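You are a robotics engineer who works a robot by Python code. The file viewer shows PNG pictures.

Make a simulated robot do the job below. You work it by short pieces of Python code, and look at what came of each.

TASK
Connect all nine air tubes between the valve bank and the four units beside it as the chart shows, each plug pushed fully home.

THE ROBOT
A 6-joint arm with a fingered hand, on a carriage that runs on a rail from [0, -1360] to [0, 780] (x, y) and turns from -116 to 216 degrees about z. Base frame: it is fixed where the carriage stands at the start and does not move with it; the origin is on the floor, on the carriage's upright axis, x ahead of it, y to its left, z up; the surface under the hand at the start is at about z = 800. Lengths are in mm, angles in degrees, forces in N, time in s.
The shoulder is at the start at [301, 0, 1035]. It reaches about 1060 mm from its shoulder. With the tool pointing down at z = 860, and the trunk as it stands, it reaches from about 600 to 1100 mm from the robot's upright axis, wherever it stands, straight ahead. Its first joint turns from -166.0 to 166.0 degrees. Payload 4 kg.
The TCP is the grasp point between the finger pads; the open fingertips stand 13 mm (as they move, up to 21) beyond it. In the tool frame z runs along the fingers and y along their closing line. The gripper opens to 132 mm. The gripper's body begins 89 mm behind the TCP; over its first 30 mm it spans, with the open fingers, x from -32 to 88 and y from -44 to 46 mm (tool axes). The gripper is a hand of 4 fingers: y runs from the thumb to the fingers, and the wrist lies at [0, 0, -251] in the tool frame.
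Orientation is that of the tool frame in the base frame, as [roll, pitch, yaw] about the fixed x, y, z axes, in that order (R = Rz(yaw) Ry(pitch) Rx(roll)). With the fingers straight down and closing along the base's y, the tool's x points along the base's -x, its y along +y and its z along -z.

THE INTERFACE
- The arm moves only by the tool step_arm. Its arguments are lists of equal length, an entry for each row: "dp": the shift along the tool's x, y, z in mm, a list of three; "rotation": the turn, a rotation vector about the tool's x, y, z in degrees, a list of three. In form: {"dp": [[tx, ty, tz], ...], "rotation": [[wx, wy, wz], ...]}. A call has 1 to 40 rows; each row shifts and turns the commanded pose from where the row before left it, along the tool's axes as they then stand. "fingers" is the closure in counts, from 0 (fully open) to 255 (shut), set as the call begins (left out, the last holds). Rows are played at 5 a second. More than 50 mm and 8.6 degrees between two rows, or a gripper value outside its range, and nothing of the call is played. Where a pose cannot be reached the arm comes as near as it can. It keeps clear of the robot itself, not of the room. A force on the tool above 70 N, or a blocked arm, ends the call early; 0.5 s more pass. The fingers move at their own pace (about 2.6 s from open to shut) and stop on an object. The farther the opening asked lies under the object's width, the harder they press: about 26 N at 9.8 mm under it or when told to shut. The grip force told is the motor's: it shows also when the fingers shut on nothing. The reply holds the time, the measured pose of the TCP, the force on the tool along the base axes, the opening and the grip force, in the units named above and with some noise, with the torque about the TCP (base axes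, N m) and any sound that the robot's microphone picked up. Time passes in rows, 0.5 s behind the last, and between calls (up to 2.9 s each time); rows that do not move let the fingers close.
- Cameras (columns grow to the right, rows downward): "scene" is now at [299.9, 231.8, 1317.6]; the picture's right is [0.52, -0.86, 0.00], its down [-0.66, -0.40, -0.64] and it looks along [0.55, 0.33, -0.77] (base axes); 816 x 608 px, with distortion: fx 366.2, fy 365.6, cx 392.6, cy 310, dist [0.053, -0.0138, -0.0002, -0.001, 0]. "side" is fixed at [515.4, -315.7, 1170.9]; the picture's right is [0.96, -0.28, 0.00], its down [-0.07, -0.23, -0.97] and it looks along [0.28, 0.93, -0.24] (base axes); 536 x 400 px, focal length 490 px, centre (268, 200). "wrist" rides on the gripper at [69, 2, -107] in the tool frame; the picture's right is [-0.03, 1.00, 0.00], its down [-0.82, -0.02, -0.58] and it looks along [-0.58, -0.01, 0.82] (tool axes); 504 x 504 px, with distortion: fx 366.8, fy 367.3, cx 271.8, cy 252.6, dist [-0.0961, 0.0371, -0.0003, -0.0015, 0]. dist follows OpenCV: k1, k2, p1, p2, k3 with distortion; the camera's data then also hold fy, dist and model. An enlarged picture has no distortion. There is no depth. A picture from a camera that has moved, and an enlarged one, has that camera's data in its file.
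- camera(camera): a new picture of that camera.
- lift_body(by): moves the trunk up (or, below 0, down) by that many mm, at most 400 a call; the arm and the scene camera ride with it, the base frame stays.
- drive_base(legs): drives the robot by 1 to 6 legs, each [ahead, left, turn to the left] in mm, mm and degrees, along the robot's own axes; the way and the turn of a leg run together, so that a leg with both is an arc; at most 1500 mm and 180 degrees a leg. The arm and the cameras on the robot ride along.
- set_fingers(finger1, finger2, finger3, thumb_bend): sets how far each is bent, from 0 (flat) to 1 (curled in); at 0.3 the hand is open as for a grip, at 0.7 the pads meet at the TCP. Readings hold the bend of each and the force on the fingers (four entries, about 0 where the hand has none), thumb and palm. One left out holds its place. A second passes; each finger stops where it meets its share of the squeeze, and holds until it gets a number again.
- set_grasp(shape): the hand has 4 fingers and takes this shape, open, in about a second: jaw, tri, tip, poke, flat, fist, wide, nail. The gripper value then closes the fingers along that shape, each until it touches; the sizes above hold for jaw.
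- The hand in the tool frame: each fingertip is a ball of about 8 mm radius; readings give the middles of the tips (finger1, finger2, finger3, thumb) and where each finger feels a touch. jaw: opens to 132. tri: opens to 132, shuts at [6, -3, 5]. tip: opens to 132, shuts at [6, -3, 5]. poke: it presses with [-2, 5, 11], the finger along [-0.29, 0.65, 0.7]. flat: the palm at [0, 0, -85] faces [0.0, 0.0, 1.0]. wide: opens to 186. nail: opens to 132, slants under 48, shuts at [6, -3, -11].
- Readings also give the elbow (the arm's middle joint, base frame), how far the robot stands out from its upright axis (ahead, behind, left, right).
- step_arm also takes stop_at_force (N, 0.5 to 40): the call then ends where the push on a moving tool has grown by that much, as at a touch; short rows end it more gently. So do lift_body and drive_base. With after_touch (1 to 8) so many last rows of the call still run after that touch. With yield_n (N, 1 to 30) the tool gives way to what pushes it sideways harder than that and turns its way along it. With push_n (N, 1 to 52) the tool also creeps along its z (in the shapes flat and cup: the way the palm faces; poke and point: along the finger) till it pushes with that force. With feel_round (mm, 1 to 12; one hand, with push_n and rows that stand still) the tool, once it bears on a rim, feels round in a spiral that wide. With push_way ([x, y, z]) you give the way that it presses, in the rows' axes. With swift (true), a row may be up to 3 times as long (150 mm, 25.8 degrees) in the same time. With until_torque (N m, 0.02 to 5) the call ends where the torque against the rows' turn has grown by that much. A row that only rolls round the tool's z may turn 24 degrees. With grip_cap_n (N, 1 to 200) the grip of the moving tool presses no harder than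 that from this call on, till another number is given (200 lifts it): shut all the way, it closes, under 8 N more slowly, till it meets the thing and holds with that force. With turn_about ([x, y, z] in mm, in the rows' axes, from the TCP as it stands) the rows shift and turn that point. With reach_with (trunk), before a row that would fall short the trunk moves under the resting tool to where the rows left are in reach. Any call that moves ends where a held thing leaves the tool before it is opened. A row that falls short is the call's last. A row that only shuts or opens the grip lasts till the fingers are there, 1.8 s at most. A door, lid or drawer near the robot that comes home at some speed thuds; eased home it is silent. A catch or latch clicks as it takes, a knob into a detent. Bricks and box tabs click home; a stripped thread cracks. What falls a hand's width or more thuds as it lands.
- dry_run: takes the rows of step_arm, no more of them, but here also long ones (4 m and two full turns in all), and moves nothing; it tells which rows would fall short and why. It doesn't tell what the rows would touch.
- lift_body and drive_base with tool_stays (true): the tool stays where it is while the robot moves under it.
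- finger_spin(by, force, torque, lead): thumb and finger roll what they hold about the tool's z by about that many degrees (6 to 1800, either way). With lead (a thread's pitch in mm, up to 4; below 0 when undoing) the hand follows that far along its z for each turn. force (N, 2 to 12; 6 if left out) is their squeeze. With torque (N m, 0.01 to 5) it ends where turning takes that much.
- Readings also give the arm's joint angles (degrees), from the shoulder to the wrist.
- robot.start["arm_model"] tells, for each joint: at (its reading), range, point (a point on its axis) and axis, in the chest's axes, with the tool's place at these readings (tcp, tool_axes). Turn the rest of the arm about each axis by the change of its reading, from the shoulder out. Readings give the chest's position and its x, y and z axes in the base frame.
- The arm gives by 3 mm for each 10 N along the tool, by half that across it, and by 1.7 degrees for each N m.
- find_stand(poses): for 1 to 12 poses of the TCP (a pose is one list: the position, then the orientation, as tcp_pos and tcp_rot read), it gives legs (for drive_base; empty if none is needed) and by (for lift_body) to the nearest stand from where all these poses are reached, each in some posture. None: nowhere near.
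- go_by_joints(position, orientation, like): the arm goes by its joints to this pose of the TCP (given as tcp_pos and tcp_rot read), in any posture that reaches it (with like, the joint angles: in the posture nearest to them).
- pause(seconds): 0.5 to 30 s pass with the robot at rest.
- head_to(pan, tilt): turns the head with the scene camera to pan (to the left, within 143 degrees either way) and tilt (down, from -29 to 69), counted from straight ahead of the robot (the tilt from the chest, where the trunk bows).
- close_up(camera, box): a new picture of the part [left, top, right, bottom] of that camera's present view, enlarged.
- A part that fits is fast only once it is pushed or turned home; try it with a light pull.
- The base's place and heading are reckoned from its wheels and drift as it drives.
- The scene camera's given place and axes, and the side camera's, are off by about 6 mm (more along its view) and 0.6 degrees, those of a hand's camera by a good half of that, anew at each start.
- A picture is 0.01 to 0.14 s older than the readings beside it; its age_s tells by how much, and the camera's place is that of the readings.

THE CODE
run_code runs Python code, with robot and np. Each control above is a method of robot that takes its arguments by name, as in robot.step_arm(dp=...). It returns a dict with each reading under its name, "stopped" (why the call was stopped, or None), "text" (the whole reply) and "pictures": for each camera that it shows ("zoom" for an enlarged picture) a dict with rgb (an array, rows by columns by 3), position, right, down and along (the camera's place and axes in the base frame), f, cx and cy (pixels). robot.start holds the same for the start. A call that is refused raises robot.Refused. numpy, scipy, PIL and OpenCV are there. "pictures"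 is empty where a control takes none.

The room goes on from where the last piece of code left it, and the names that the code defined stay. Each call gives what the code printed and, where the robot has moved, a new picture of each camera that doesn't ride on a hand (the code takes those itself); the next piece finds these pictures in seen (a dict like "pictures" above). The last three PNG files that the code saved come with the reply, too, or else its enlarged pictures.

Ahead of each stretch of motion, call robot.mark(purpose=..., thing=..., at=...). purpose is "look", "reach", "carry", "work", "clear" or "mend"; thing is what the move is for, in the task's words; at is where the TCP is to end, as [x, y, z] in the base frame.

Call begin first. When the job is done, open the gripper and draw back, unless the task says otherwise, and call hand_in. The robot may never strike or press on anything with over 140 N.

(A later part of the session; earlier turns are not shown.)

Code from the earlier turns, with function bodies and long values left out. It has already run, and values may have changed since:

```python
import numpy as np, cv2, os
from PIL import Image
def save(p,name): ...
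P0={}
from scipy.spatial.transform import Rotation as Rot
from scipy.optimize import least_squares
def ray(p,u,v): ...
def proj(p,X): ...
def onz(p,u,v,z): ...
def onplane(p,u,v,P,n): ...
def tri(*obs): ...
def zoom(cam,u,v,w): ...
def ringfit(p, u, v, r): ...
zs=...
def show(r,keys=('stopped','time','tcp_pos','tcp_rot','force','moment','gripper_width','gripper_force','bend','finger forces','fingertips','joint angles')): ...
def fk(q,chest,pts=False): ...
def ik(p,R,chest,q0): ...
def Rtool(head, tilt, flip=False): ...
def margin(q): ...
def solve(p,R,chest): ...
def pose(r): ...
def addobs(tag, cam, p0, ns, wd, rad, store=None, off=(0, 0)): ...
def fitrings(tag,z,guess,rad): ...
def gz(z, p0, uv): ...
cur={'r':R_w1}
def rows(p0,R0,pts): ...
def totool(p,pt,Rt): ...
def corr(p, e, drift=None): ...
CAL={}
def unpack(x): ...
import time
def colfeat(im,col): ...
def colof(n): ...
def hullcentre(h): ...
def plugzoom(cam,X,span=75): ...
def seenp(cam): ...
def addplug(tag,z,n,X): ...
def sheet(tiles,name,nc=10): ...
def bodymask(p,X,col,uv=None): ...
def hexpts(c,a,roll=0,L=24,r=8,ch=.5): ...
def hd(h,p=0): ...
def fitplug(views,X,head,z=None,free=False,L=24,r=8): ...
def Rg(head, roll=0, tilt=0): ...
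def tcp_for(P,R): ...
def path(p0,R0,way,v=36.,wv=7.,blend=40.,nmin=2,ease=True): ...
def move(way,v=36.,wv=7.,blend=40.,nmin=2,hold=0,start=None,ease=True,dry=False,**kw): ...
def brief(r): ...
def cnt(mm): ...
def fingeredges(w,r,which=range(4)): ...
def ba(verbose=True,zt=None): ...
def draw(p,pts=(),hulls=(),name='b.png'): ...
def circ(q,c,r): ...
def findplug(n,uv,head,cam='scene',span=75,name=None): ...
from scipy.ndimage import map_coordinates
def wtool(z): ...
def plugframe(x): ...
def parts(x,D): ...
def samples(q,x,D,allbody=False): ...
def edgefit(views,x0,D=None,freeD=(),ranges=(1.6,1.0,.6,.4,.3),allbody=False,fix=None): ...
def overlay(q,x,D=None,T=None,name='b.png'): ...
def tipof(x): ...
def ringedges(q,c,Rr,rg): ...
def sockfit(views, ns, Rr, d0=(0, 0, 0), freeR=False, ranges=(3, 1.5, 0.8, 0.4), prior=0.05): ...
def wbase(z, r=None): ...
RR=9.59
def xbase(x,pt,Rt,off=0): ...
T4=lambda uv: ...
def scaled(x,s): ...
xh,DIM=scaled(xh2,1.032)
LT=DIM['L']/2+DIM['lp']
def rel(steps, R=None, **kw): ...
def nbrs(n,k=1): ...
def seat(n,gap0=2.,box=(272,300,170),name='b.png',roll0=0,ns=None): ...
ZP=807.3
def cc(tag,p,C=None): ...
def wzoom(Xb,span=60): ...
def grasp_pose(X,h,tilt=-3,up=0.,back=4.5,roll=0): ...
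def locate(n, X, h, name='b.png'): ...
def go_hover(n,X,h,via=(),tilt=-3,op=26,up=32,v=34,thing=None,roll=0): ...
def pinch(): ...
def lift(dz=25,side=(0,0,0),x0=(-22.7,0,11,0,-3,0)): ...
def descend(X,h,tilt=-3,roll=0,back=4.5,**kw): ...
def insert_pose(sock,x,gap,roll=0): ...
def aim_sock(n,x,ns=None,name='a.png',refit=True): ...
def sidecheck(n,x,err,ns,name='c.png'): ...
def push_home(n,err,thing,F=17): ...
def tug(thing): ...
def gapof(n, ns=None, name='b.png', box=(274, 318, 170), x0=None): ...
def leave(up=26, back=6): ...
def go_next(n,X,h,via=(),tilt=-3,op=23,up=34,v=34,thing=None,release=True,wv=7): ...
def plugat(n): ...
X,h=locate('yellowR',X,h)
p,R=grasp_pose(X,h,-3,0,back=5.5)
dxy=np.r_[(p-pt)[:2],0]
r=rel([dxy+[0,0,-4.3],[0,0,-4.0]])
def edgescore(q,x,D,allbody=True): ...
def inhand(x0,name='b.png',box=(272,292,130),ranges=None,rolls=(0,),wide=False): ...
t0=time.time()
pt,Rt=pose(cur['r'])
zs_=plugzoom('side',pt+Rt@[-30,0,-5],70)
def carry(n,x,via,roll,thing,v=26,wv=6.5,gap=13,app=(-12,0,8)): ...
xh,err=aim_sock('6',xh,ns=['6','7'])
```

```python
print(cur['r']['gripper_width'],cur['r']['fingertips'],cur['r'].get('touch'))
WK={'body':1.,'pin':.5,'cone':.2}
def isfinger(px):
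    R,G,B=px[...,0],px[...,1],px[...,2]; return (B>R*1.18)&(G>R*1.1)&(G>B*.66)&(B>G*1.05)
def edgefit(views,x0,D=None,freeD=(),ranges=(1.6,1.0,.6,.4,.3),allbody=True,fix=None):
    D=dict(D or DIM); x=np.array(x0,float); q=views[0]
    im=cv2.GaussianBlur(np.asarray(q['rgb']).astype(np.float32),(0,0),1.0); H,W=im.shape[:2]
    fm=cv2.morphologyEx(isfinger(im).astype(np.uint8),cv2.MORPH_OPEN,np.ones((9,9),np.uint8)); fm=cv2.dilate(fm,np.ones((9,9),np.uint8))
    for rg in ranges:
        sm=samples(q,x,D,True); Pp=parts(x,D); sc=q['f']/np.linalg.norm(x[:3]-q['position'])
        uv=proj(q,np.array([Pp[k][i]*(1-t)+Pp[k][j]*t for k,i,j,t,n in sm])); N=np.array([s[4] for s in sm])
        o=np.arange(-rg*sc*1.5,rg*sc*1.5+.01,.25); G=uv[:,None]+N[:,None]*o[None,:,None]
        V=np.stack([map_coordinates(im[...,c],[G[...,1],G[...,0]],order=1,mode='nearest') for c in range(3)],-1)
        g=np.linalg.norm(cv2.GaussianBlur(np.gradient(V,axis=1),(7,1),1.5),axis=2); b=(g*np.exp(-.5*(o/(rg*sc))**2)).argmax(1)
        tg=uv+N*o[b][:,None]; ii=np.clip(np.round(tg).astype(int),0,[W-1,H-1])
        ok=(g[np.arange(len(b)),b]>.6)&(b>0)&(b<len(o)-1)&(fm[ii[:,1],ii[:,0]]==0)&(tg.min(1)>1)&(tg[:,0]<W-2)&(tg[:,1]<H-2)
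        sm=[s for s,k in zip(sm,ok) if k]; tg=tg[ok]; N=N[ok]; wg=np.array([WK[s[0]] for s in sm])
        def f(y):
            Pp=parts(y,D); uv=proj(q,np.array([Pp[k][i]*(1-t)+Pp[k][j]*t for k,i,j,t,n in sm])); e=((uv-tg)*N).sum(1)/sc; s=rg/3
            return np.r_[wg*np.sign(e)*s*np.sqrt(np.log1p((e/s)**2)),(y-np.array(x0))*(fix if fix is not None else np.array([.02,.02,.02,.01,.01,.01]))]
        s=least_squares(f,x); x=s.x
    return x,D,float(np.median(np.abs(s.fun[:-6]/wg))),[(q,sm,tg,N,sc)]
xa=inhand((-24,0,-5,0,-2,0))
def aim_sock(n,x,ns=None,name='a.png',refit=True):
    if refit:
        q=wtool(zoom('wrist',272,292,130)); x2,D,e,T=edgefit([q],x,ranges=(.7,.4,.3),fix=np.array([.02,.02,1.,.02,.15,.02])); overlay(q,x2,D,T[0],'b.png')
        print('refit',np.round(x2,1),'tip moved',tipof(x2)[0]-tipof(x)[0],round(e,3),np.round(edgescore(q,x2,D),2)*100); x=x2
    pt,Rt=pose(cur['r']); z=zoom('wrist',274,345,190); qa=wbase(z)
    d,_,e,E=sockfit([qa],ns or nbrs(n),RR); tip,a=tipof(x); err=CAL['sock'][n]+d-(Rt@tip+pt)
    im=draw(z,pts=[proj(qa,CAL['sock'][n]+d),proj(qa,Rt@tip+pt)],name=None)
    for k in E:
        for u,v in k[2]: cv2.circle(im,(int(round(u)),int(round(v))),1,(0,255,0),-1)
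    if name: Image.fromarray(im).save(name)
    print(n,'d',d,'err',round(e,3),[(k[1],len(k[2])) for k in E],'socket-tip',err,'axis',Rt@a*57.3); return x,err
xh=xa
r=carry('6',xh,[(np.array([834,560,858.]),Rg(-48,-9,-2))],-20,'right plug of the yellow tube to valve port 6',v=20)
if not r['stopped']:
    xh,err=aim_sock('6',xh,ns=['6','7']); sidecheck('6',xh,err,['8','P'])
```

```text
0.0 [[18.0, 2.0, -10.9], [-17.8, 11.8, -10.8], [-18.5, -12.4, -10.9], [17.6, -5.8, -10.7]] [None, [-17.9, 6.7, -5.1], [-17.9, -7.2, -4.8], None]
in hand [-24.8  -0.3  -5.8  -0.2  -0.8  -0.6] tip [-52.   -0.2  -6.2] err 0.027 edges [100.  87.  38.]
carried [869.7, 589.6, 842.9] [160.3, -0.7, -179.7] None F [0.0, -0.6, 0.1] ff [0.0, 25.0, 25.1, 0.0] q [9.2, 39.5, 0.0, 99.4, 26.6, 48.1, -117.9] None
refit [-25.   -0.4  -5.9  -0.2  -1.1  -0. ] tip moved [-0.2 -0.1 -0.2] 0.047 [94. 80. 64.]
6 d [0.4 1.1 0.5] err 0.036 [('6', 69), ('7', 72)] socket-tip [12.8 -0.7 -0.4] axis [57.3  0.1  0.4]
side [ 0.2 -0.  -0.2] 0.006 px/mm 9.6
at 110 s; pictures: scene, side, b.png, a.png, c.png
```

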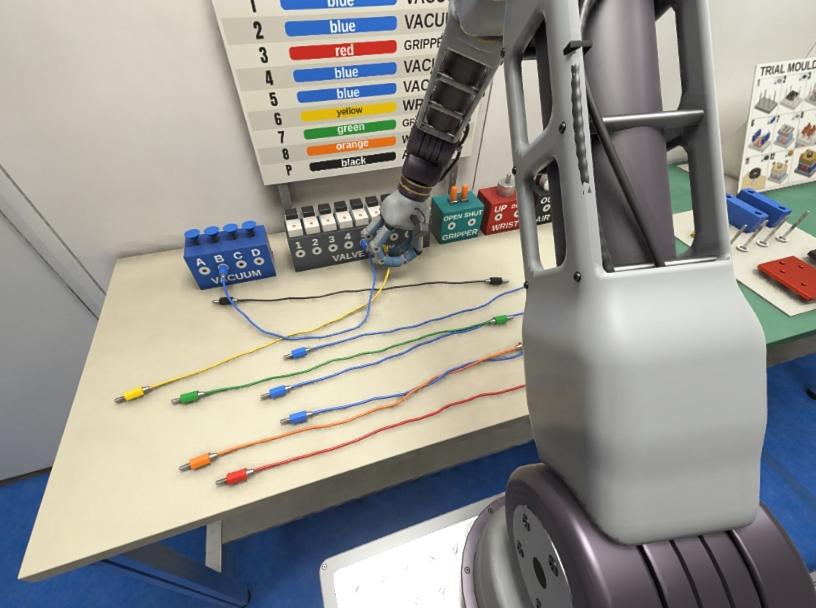

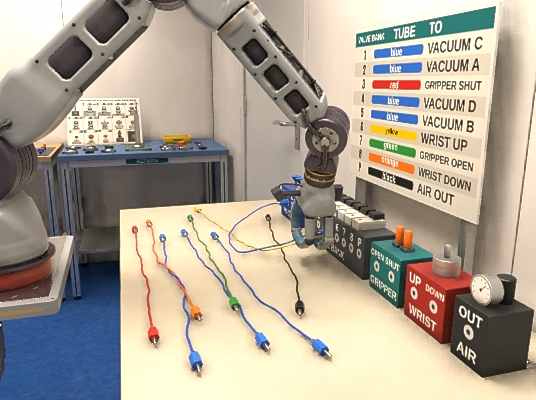

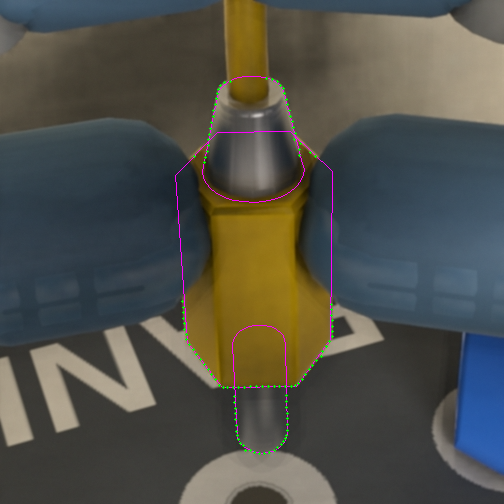

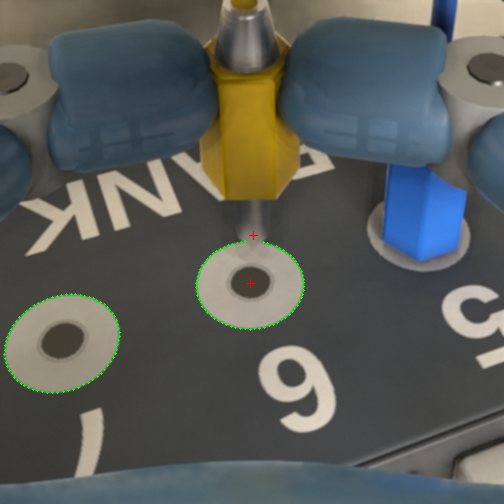

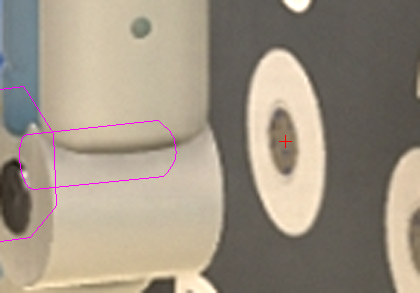

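```python
def finish(n,err,thing,ns=None):
    r=push_home(n,err,'push home: '+thing)
    if r.get('heard'): tug(thing)
    return gapof(n,ns)
cur['roll']=xh[5]
finish('6',err,'yellow plug in valve port 6',['6','7'])
```

```text
push: adv [27.5 -2.1 -0.1] want 28.1 F [-0.6, -0.1, 0.6] heard snap stop stopped in row 16: ff [0.0, 27.5, 27.7, 0.0, 0.0, 0.0]
tug: moved [-0.2  0.1  0.3] F [5.38, -0.89, -0.34] heard None
6 gap 0.2 d [ 0.3 -0.6 -0.3] 0.021
at 114 s; pictures: scene, side, b.png
```

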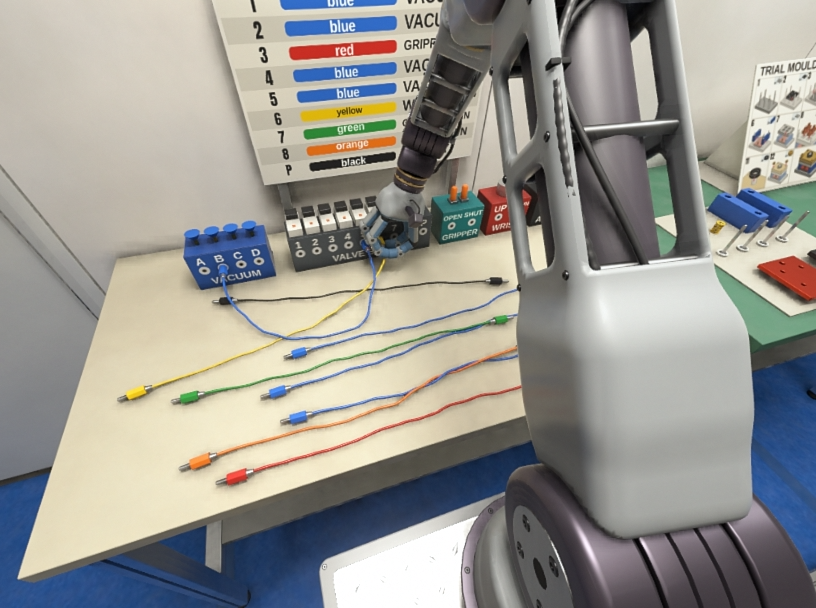

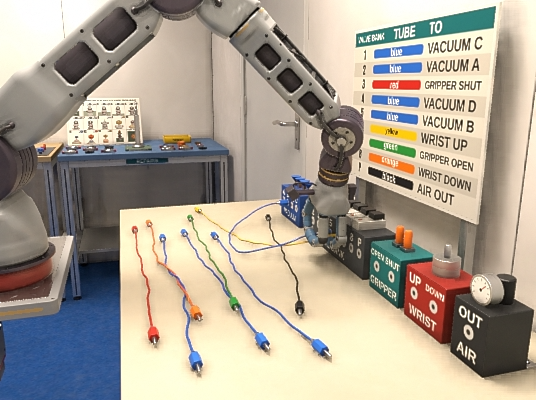

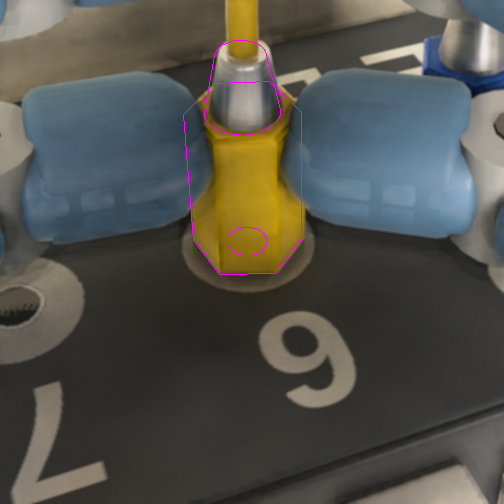

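```python
X,h,_=findplug('blackR',(495,281),-100,name='c.png')
X,h=go_next('blackR',X,h,via=[(np.array([820,470,880.]),Rg(-55,-5,-3))],thing='right plug of the black tube',v=30)
save(seenp('wrist'),'a.png')
```

```text
blackR [775.3 379.4 807.3] head -105.9 err 0.92
hover [782.0, 399.7, 835.5] [179.9, -2.9, 73.9] None F [0.3, 0.2, -0.3] w 23.0 q [23.4, 33.3, 0.0, 110.9, 4.8, 36.2, -10.7]
blackR hull [790.7 345.8 807.3] -98.8 | edges [789.8 344.3 808.6] on table [789.6 343.2 807.3] head -108.7 pitch -4.7 roll 4.5 err 0.058
at 121 s; pictures: scene, side, c.png, b.png, a.png
```

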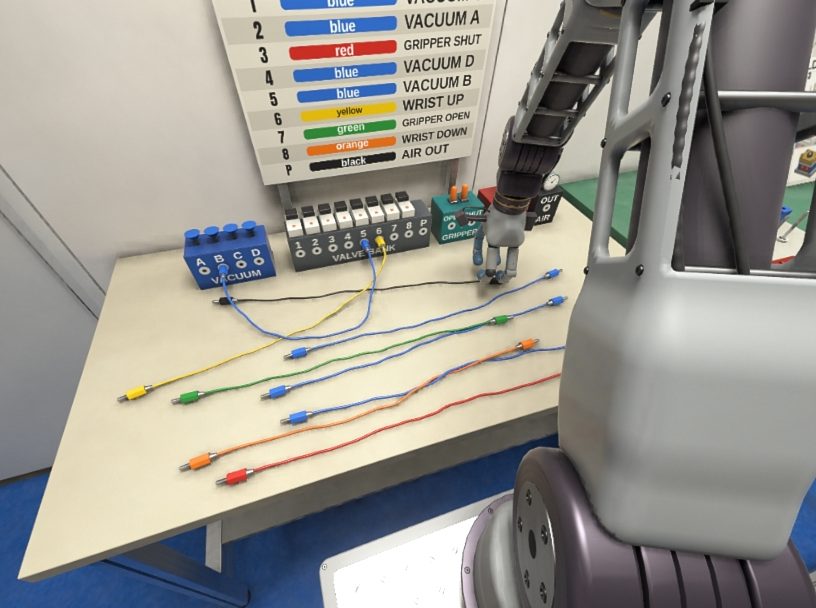

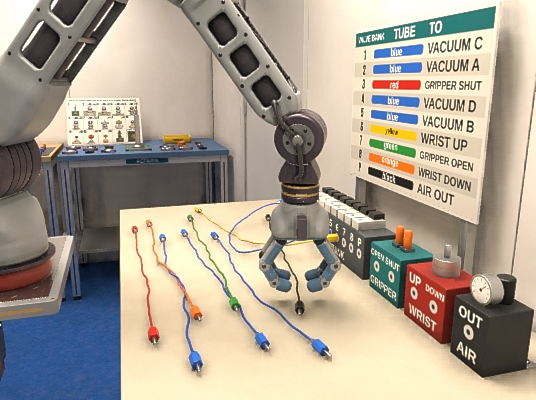

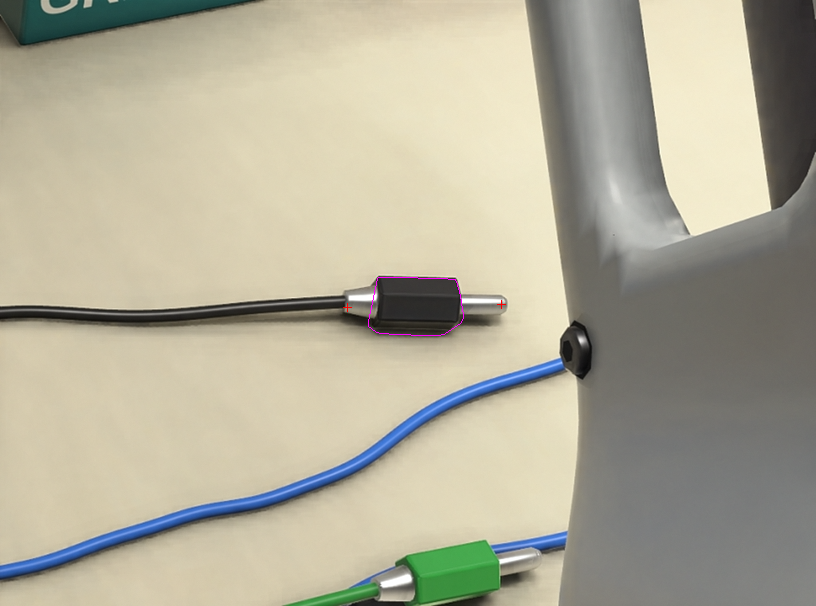

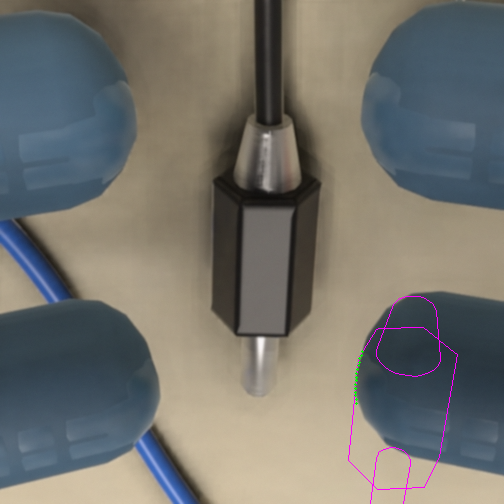

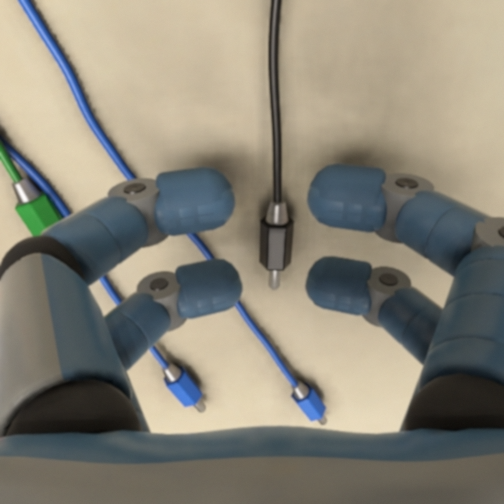

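```python
def locate(n,X,h,name='b.png'):
    pt,Rt=pose(cur['r']); z=wzoom(X,70); qb=wbase(z); q=wtool(z); starts=[]
    s=np.cross([0,0,1.],hd(h))
    if colof(n)!='black':
        hl=bodymask(qb,X,colof(n))
        if hl is not None:
            x,e=fitplug([(qb,hl)],X,h,z=X[2],L=23.2,r=7.85)
            if np.linalg.norm(x[:2]-X[:2])<10: starts+=[(np.r_[x[:2],X[2]],x[2]),(np.r_[x[:2],X[2]],h)]
    if not starts: starts=[(X+s*a+hd(h)*b,h) for a in(-2.5,0,2.5) for b in(-2.5,0,2.5)]
    out=[]
    for X1,hh in starts:
        c=Rt.T@(X1-pt); a=Rt.T@hd(hh)
        try: y,D,e2,T=edgefit([q],np.r_[c,-np.degrees(np.arcsin(a[1])),np.degrees(np.arcsin(a[2])),0],ranges=(1.6,1.,.6,.4,.3),fix=np.array([.02,.02,.1,.01,.05,.02]))
        except Exception: continue
        sc=edgescore(q,y,D); out.append((-(1.5*sc[0]+sc[1]+.6*sc[2])+2*e2,y,D,e2,T,sc))
    _,y,D,e2,T,sc=min(out,key=lambda o:o[0]); overlay(q,y,D,T[0],name); c,a,s,u=plugframe(y); C=Rt@c+pt; A=Rt@a
    o=qb['position']; Cp=o+(C-o)*(ZP-o[2])/(C[2]-o[2]); hh=np.degrees(np.arctan2(A[1],A[0]))
    print(n,'edges',C,'on table',Cp,'vs prior',(Cp-X)[:2],'head',round(hh,1),'pitch',round(np.degrees(np.arcsin(A[2])),1),'roll',round(y[5],1),'err',round(e2,3),np.round(sc,2)*100)
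    cur['ok']=sc[0]>.6 and np.linalg.norm((Cp-X)[:2])<8 and abs(C[2]-ZP)<4
    return (C+Cp)/2,hh
X,h=locate('blackR',np.array([776.8,379.4,ZP]),-107,name='a.png')
if cur['ok']:
    descend(X,h,-3,back=5.5); pinch()
    robot.mark(purpose='carry',thing='right plug of the black tube to AIR OUT',at=[870,170,840])
    xh=lift(26,(0,-4,0),(-23.5,0,-8,0,-2,0))
```

```text
blackR edges [777.  378.3 805.2] on table [777.4 379.5 807.3] vs prior [0.6 0.1] head -109.3 pitch 0.5 roll 0.8 err 0.021 [100.  65.  85.]
down: [784.6, 403.0, 797.6] pinch z 807.4 F [0.3, -0.1, 1.0] touch [None, [-23.7, 15.6, -2.6], [-22.8, -15.2, -2.5], None] stop stopped in row 13:
shut: [784.5, 403.0, 797.3] F [-0.4, 0.3, 1.0] ff [0.0, 20.9, 21.1, 0.1] g 26.2 tips [[-18.2, 10.9, -14.6], [-17.4, -14.3, -10.6]] touch [None, [-19.6, 5.2, -12.9], [-18.7, -8.7, -11.7], None]
lift: [785.6, 397.2, 823.5] F [-0.2, 0.4, 0.6] ff [0.0, 20.8, 21.0, 0.0] tips [[-18.2, 10.9, -14.6], [-17.4, -14.3, -10.6]] touch [None, [-18.9, 4.4, -13.2], [-17.9, -9.9, -11.5], None] None None
in hand [-22.8  -1.4 -12.    0.3  -5.4 -23. ] tip [-49.9  -1.5 -14.6] err 0.056 edges [68. 62. 15.]
at 128 s; pictures: scene, side, a.png, b.png
```

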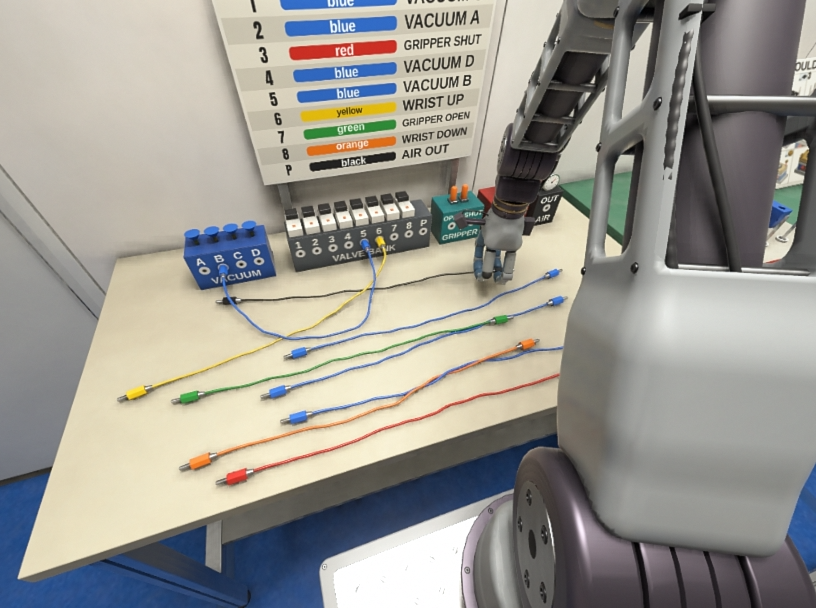

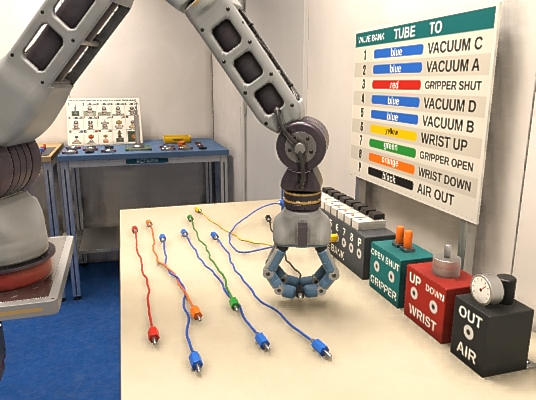

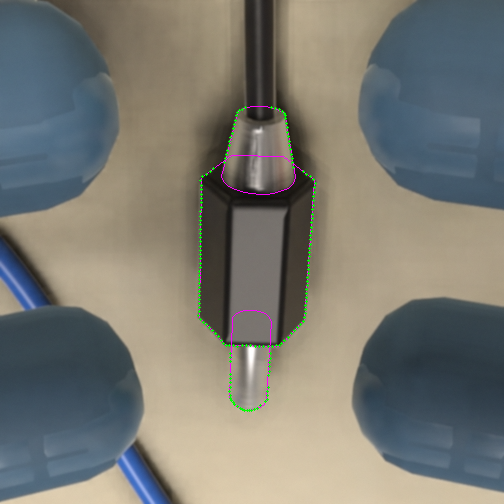

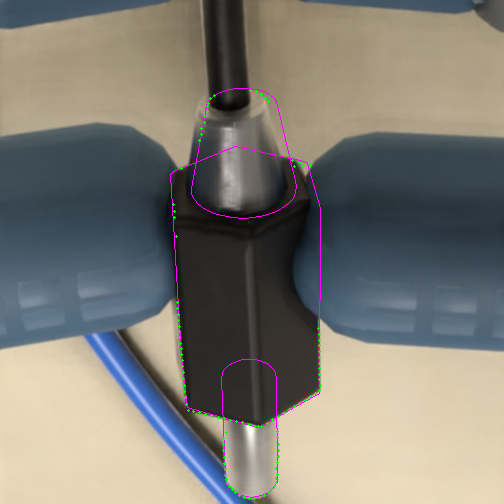

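```python
xh=inhand((-23.5,-1.8,-12,-1,-1,-24),name='a.png')
pt,Rt=pose(cur['r'])
way=[(np.array([835,290,870.]),Rg(-98,0,-2)),(np.array([858,190,885.]),Rg(-92,0,-2)),(np.array([860,100,915.]),Rg(-92,0,-2))]
print(move(way+[(np.array([800,60,1020.]),Rg(-100,0,-2)),(np.array([745,62,1110.]),Rg(-105,0,-2))],v=20,dry=True)['text'][:200])
robot.mark(purpose='carry',thing='black tube, drawn out from under the plugged tubes',at=[860,100,915])
r=move(way,v=20,blend=30); brief(r)
save(zoom('scene',350,275,260),'c.png')
```

```text
in hand [-23.1  -1.6 -11.7  -1.3  -5.5 -22. ] tip [-50.3  -1.  -14.3] err 0.067 edges [91. 19. 51.]
every row is in reach
fingertips at the last pose, as now bent (base frame): [[753.0, 78.0, 1120.0], [749.0, 42.0, 1123.0], [725.0, 48.0, 1120.0], [741.0, 82.0, 1121.0]]
t 138.3 stop None tcp [859.5, 100.2, 916.2] [179.8, -2.3, 87.8] F [-0.3, 0.3, -0.3] M [0.03, -0.03, -0.01] w 2.4 26.1
  ff [0.0, 20.5, 20.6, 0.0, 0.0, 0.0] tips [[18.5, 4.7, -10.8], [-18.2, 10.9, -14.6], [-17.4, -14.3, -10.6], [18.6, -8.7, -11.0]] q [42.5, 56.7, 0.0, 49.6, 1.9, 75.0, -40.2]
   touch : [None, [-19.6, 4.4, -11.8], [-17.7, -8.6, -11.0], None]
at 138 s; pictures: scene, side, a.png, c.png
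```

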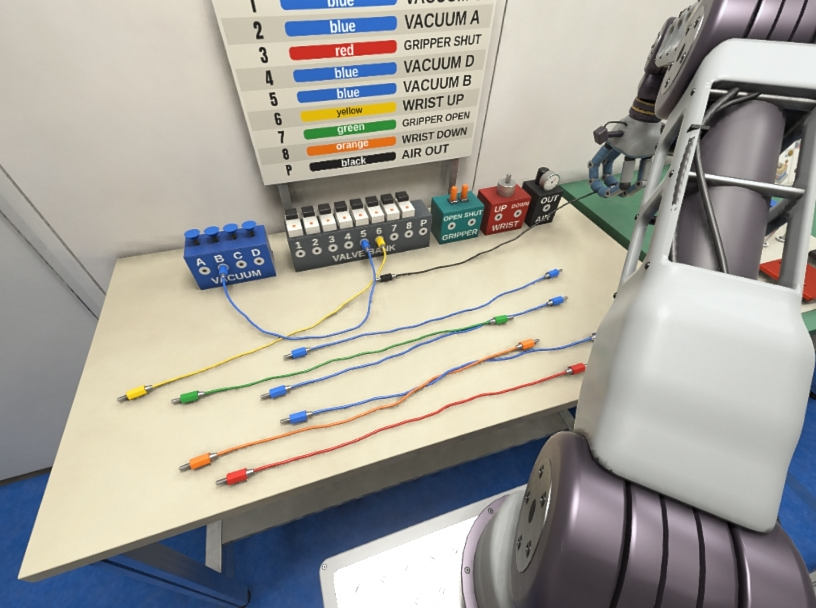

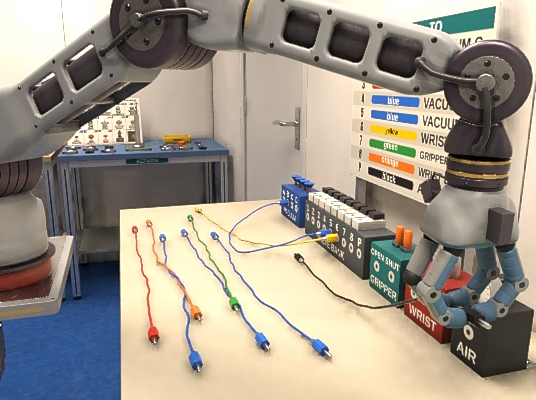

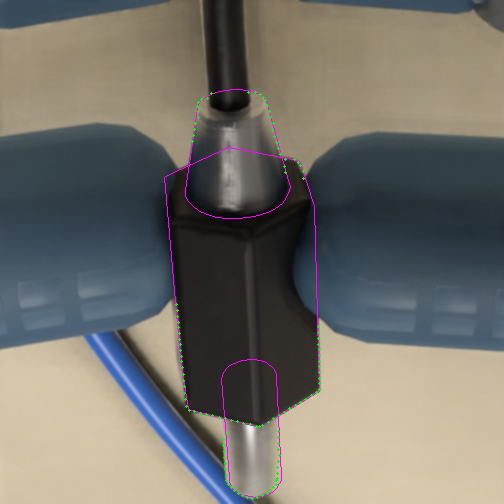

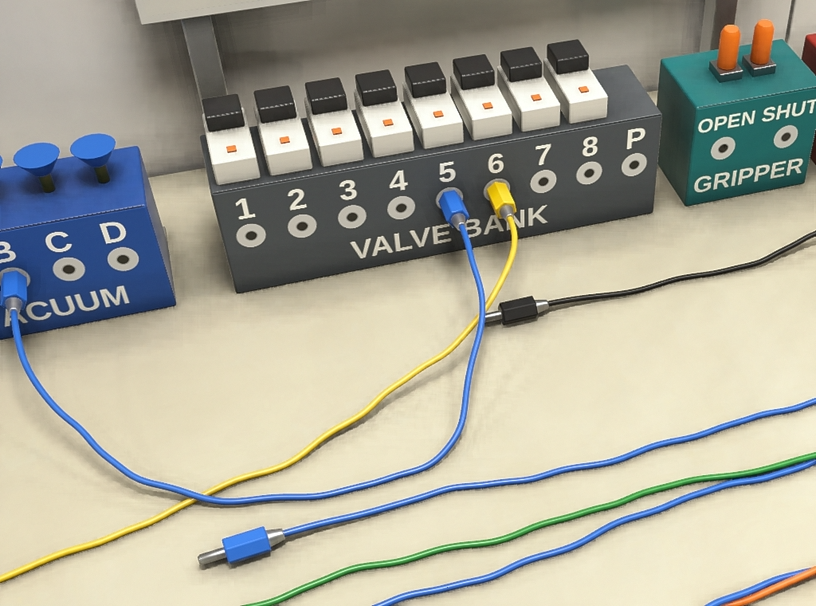

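```python
robot.mark(purpose='carry',thing='black tube, far plug drawn to a free spot',at=[745,62,1105])
r=move([(np.array([805,62,1015.]),Rg(-100,0,-2)),(np.array([745,62,1105.]),Rg(-105,0,-2))],v=22,blend=30); print(r['tcp_pos'],r['stopped'],r['finger forces'])
def tabletop(name='c.png',cam='scene',src=None):
    p=cc(cam,src or seenp(cam)); xs=np.arange(500,980,1.); ys=np.arange(1120,60,-1.)
    Y,Xg=np.meshgrid(ys,xs[::-1]); P=np.stack([Xg.ravel(),Y.ravel(),np.full(Xg.size,804.)],1); uv=proj(p,P).reshape(*Xg.shape,2).astype(np.float32)
    im=cv2.remap(np.asarray(p['rgb']).astype(np.uint8),uv[...,0],uv[...,1],cv2.INTER_CUBIC)
    for y in range(100,1101,100): cv2.line(im,(1120-y,0),(1120-y,8),(255,0,0),1); cv2.putText(im,str(y),(1120-y-12,20),0,.35,(255,0,0),1)
    for x in range(500,951,50): cv2.line(im,(0,979-x),(8,979-x),(255,0,0),1); cv2.putText(im,str(x),(10,983-x),0,.35,(255,0,0),1)
    Image.fromarray(im).save(name)
tabletop()
```

```text
[746.2, 62.6, 1102.3] None [0.1, 20.4, 20.8, 0.0, 0.1, 0.0]
at 142 s; pictures: scene, side, c.png
```

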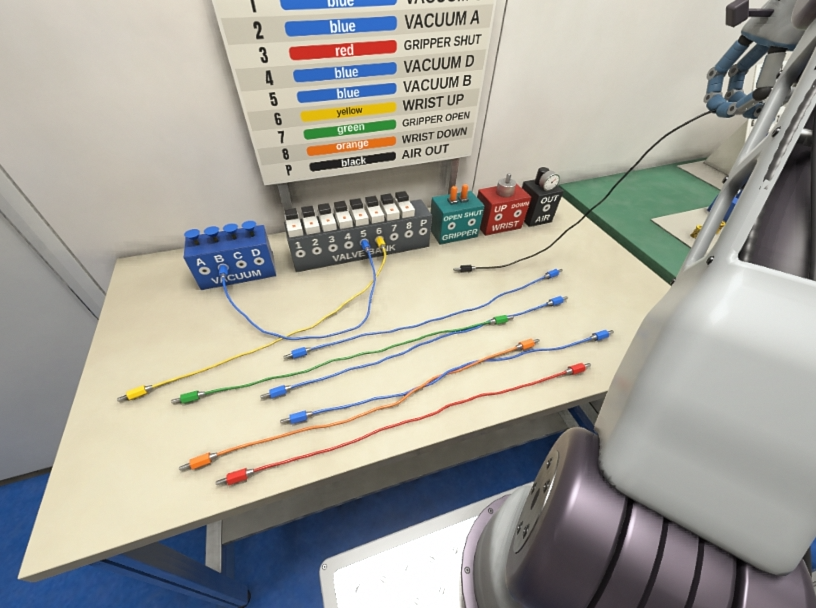

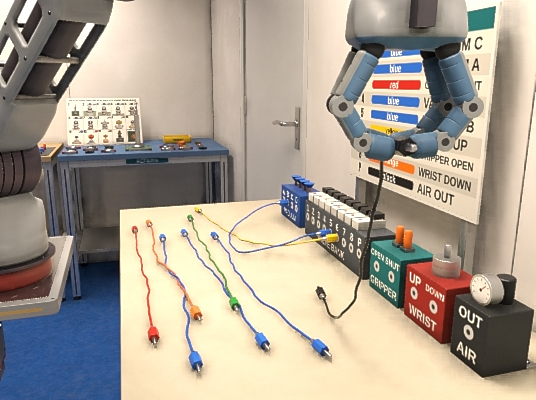

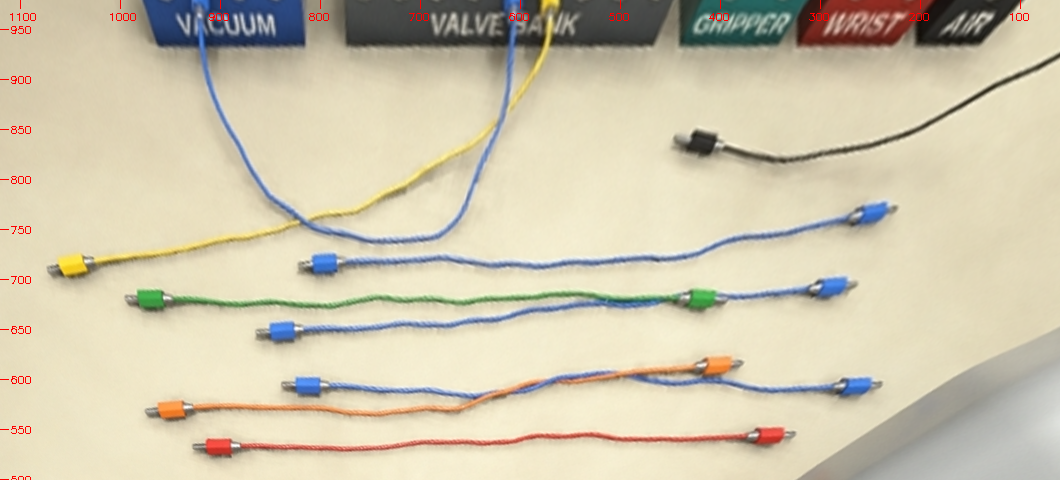

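```python
print('gauge centre',tri((cc('side',P0['sd2']),398,175),(corr(zs[1],CAL['scene']+np.r_[0,0,0,CAL['sc0']],CAL['drift']),635,280)),'top',tri((cc('side',P0['sd2']),396,135),(corr(zs[1],CAL['scene']+np.r_[0,0,0,CAL['sc0']],CAL['drift']),641,240)))
xh=inhand((-23.5,-1.8,-12,-1,-1,-24),name='b.png')
pt,Rt=pose(cur['r']); zs_=plugzoom('side',pt+Rt@[-30,0,-12],60); qs=totool(cc('side',zs_),pt,Rt); overlay(qs,xh,name='a.png');
```

```text
gauge centre (array([948.3, 171.2, 904.9]), [0.5, 0.5]) top (array([949.8, 177.3, 924.5]), [0.6, 0.6])
in hand [-22.   -1.5 -12.7  -1.   -5.2 -20.7] tip [-49.2  -1.  -15.1] err 0.046 edges [91. 84. 51.]
at 148 s; pictures: b.png, a.png
```

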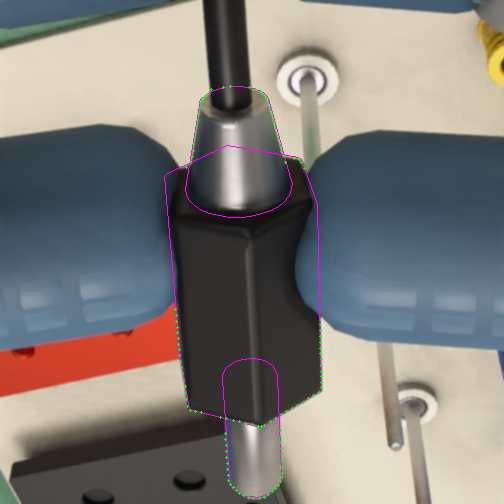

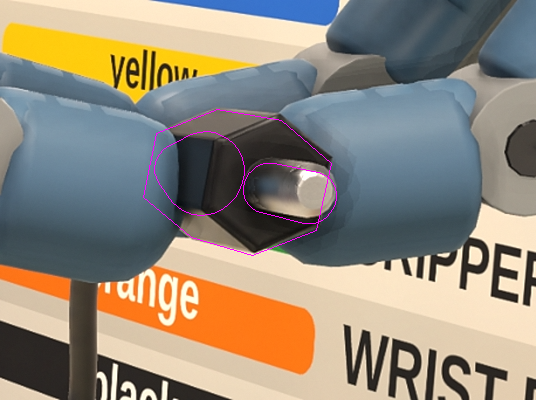

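```python
r=carry('OUT',xh,[(np.array([805,68,985.]),Rg(-98,0,-3)),(np.array([838,85,890.]),Rg(-70,0,-4)),(np.array([852,135,852.]),Rg(-20,0,-5))],0,'right plug of the black tube to AIR OUT',v=26)
if not r['stopped']:
    xh,err=aim_sock('OUT',xh,ns=['OUT']); sidecheck('OUT',xh,err,['OUT'])
```

```text
carried [868.7, 172.6, 839.5] [-179.8, -5.2, 178.5] None F [-0.3, -0.7, -0.8] ff [0.1, 21.1, 21.3, 0.0] q [35.7, 56.5, 0.0, 62.3, -3.4, 65.5, -122.3] None
refit [-22.   -1.2 -12.7  -1.4  -5.6 -19.9] tip moved [ 0.   0.5 -0.2] 0.034 [76. 67. 72.]
OUT d [-2.  -0.1  0.6] err 0.006 [('OUT', 72)] socket-tip [13.6 -0.8 -2.4] axis [57.3 -0.1  0.4]
side [ 0.2 -0.1 -2.6] 0.274 px/mm 9.6
at 153 s; pictures: scene, side, b.png, a.png, c.png
```

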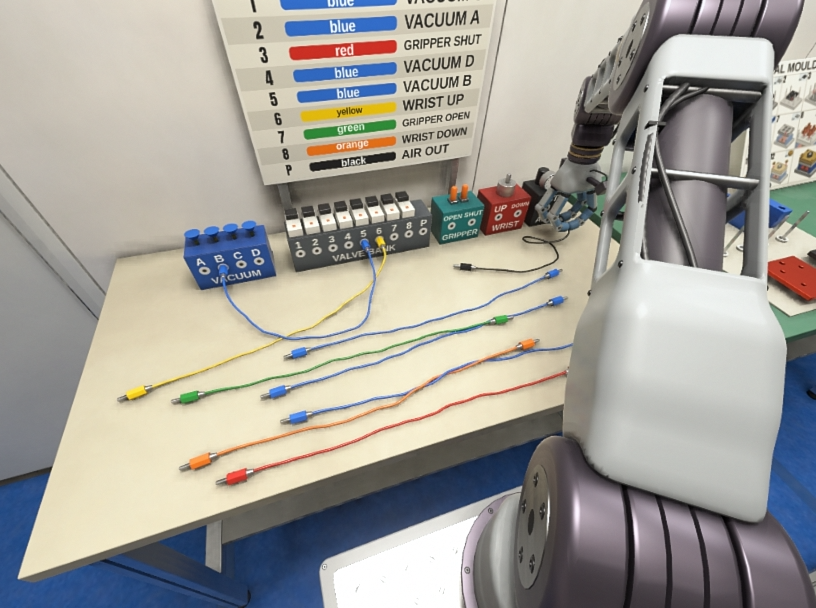

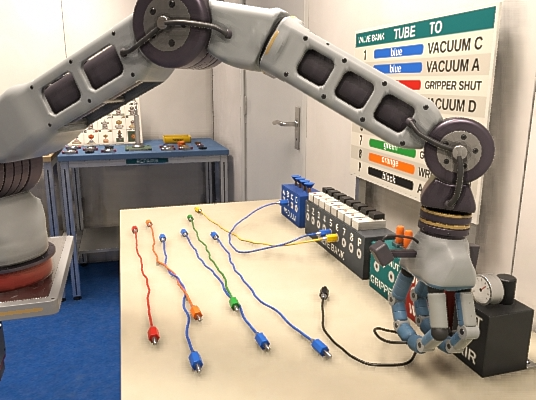

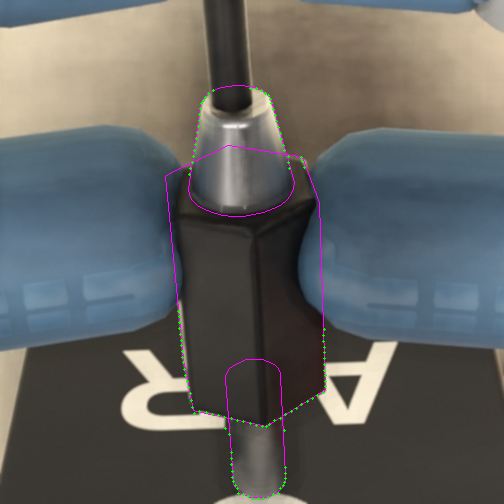

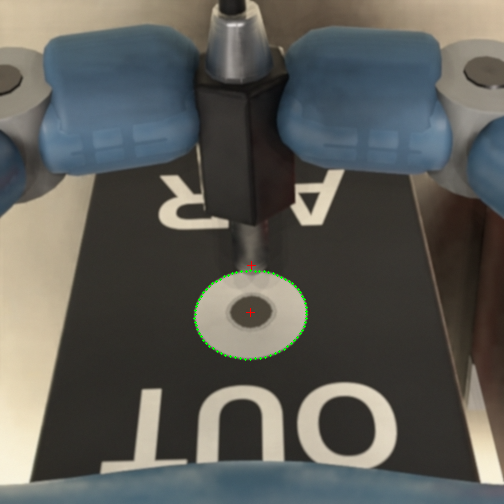

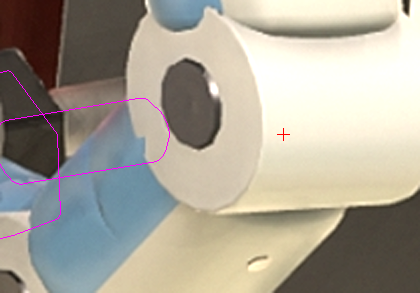

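```python
cur['roll']=xh[5]
finish('OUT',err+[.2,0,-.2],'black plug in AIR OUT',['OUT']); tabletop()
```

```text
push: adv [27.6 -0.7 -2.6] want 29.2 F [2.1, -0.4, 1.3] heard None stop stopped in row 14: ff [0.0, 22.6, 22.6, 0.1, 0.1, 0.0]
OUT gap 2.9 d [-0.5  0.4  0.6] 0.005
at 157 s; pictures: scene, side, b.png, c.png
```

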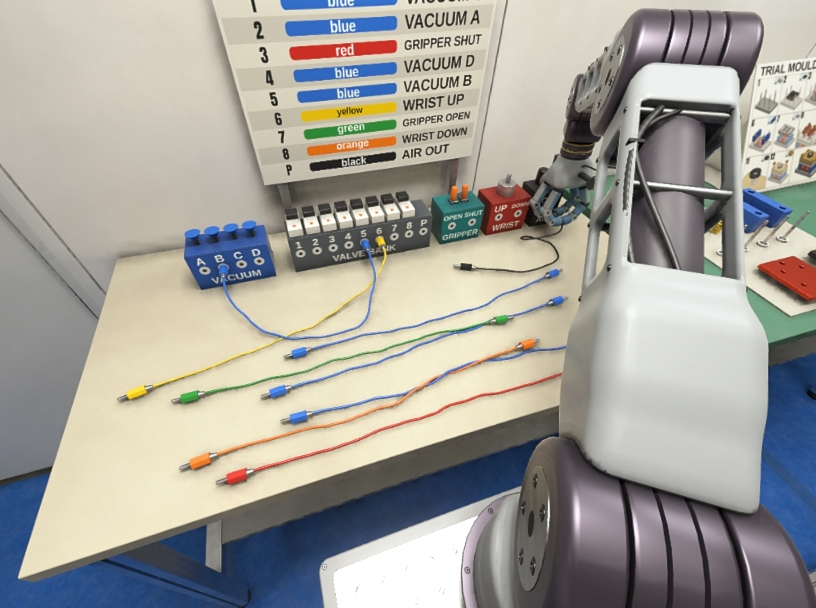

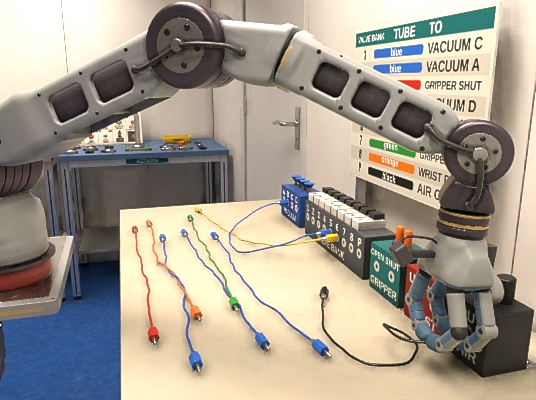

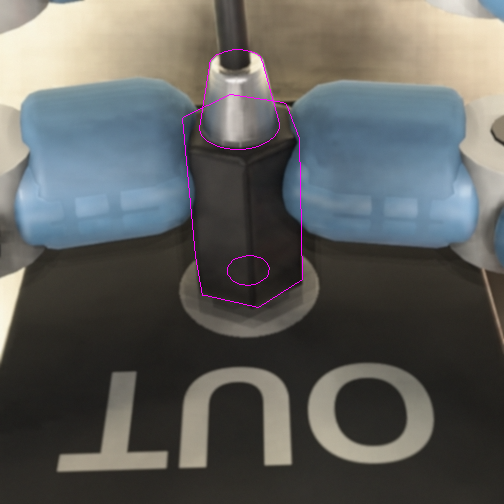

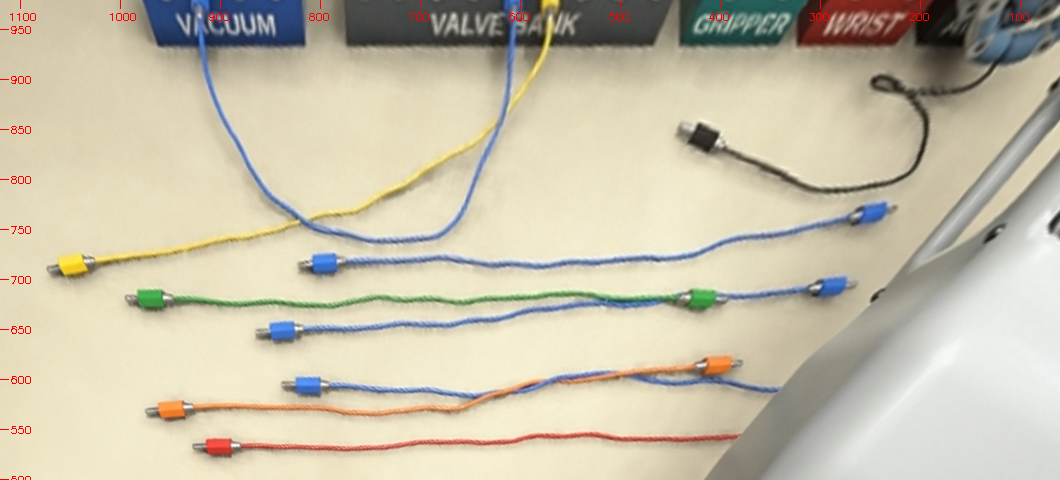

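```python
brief(cur['r'])
save(plugzoom('side',np.array([935,171,890.]),190),'a.png'); save(plugzoom('scene',np.array([935,171,880.]),220),'b.png')
```

```text
t 156.6 stop stopped in row 14: the force on the tool changed by as much as was asked; the commanded pose now lies on the row's line, as far along as the tool got tcp [896.3, 171.9, 836.9] [-179.7, -5.0, 178.7] F [2.1, -0.4, 1.3] M [0.01, 0.0, -0.01] w 2.1 26.0
  ff [0.0, 22.6, 22.6, 0.1, 0.1, 0.0] tips [[18.5, 4.7, -10.8], [-17.9, 10.9, -14.2], [-18.9, -13.1, -12.4], [18.9, -8.6, -10.3]] q [34.7, 60.4, 0.0, 54.6, -3.1, 69.2, -121.5]
   touch : [None, [-18.1, 5.6, -13.4], [-17.9, -8.3, -11.7], None]
   stopped in row 14 : the force on the tool changed by as much as was asked; the commanded pose now lies on the row's line, as far along as the tool got
at 157 s; pictures: a.png, b.png
```

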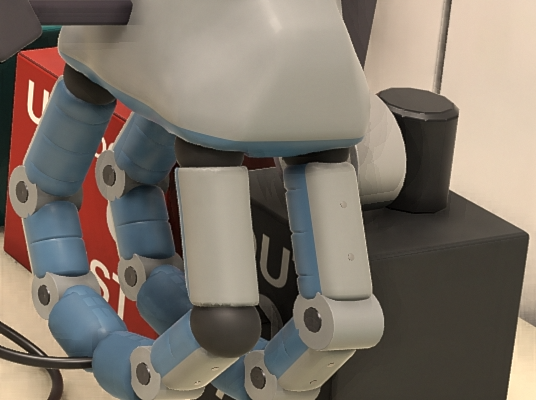

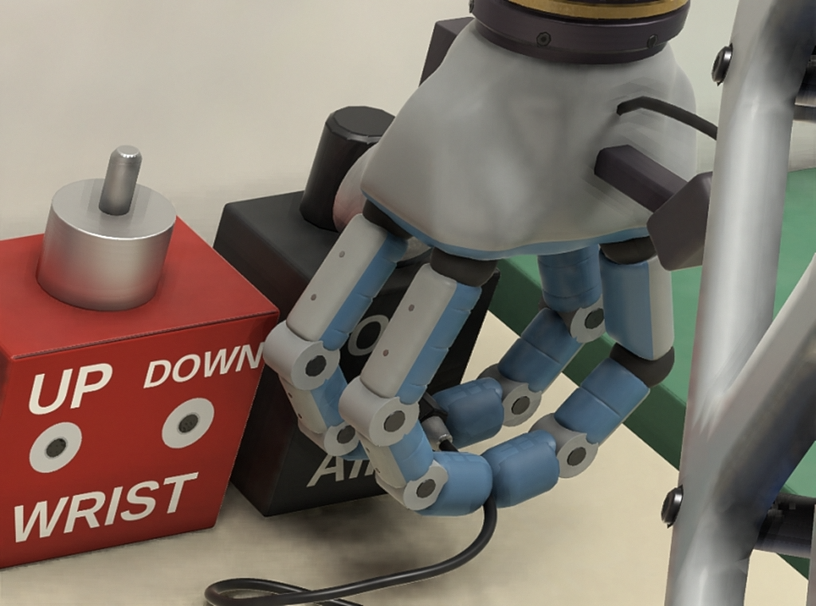

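```python
pt,Rt=pose(cur['r']); robot.mark(purpose='work',thing='press the black plug home in AIR OUT',at=(pt+[3,0,0]).tolist())
piv=pt+Rt@xh[:3]; pts=[]
for k in range(1,11):
    Rk=Rot.from_euler('y',-1.5*min(k,2)/2,degrees=True).as_matrix(); pts.append((piv+Rk@(pt-piv)+[1.2*k,0,0],Rk@Rt))
print((pts[1][1]@[0,0,-100.]),(Rt@[0,0,-100.]))
dp,ro=rows(pt,Rt,pts); r=robot.step_arm(dp=dp,rotation=ro,stop_at_force=26); cur['r']=r; brief(r)
if r.get('heard'): tug('the black plug in AIR OUT')
gapof('OUT',['OUT'])
```

```text
[ 6.1  0.3 99.8] [ 8.7  0.3 99.6]
t 159.5 stop stopped in row 10: the force on the tool changed by as much as was asked; the commanded pose now lies on the row's line, as far along as the tool got tcp [898.0, 171.8, 836.0] [179.9, -3.5, 178.7] F [-5.7, -0.6, 3.0] M [-0.01, -0.12, -0.06] w 2.2 26.1
  ff [0.0, 23.6, 23.5, 0.0, 0.0, 0.0] tips [[18.5, 4.7, -10.8], [-17.9, 10.9, -14.2], [-18.9, -13.1, -12.4], [18.9, -8.6, -10.3]] q [34.9, 60.0, 0.0, 55.6, -2.1, 67.4, -122.3]
   touch : [None, [-18.1, 5.8, -13.4], [-17.2, -8.3, -12.8], None]
   heard : snap
   stopped in row 10 : the force on the tool changed by as much as was asked; the commanded pose now lies on the row's line, as far along as the tool got
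tug: moved [ 0.7 -0.3 -0.5] F [4.7, -2.13, 1.59] heard None
OUT gap -1.5 d [-0.4 -0.4  0. ] 0.003
at 160 s; pictures: scene, side, b.png
```

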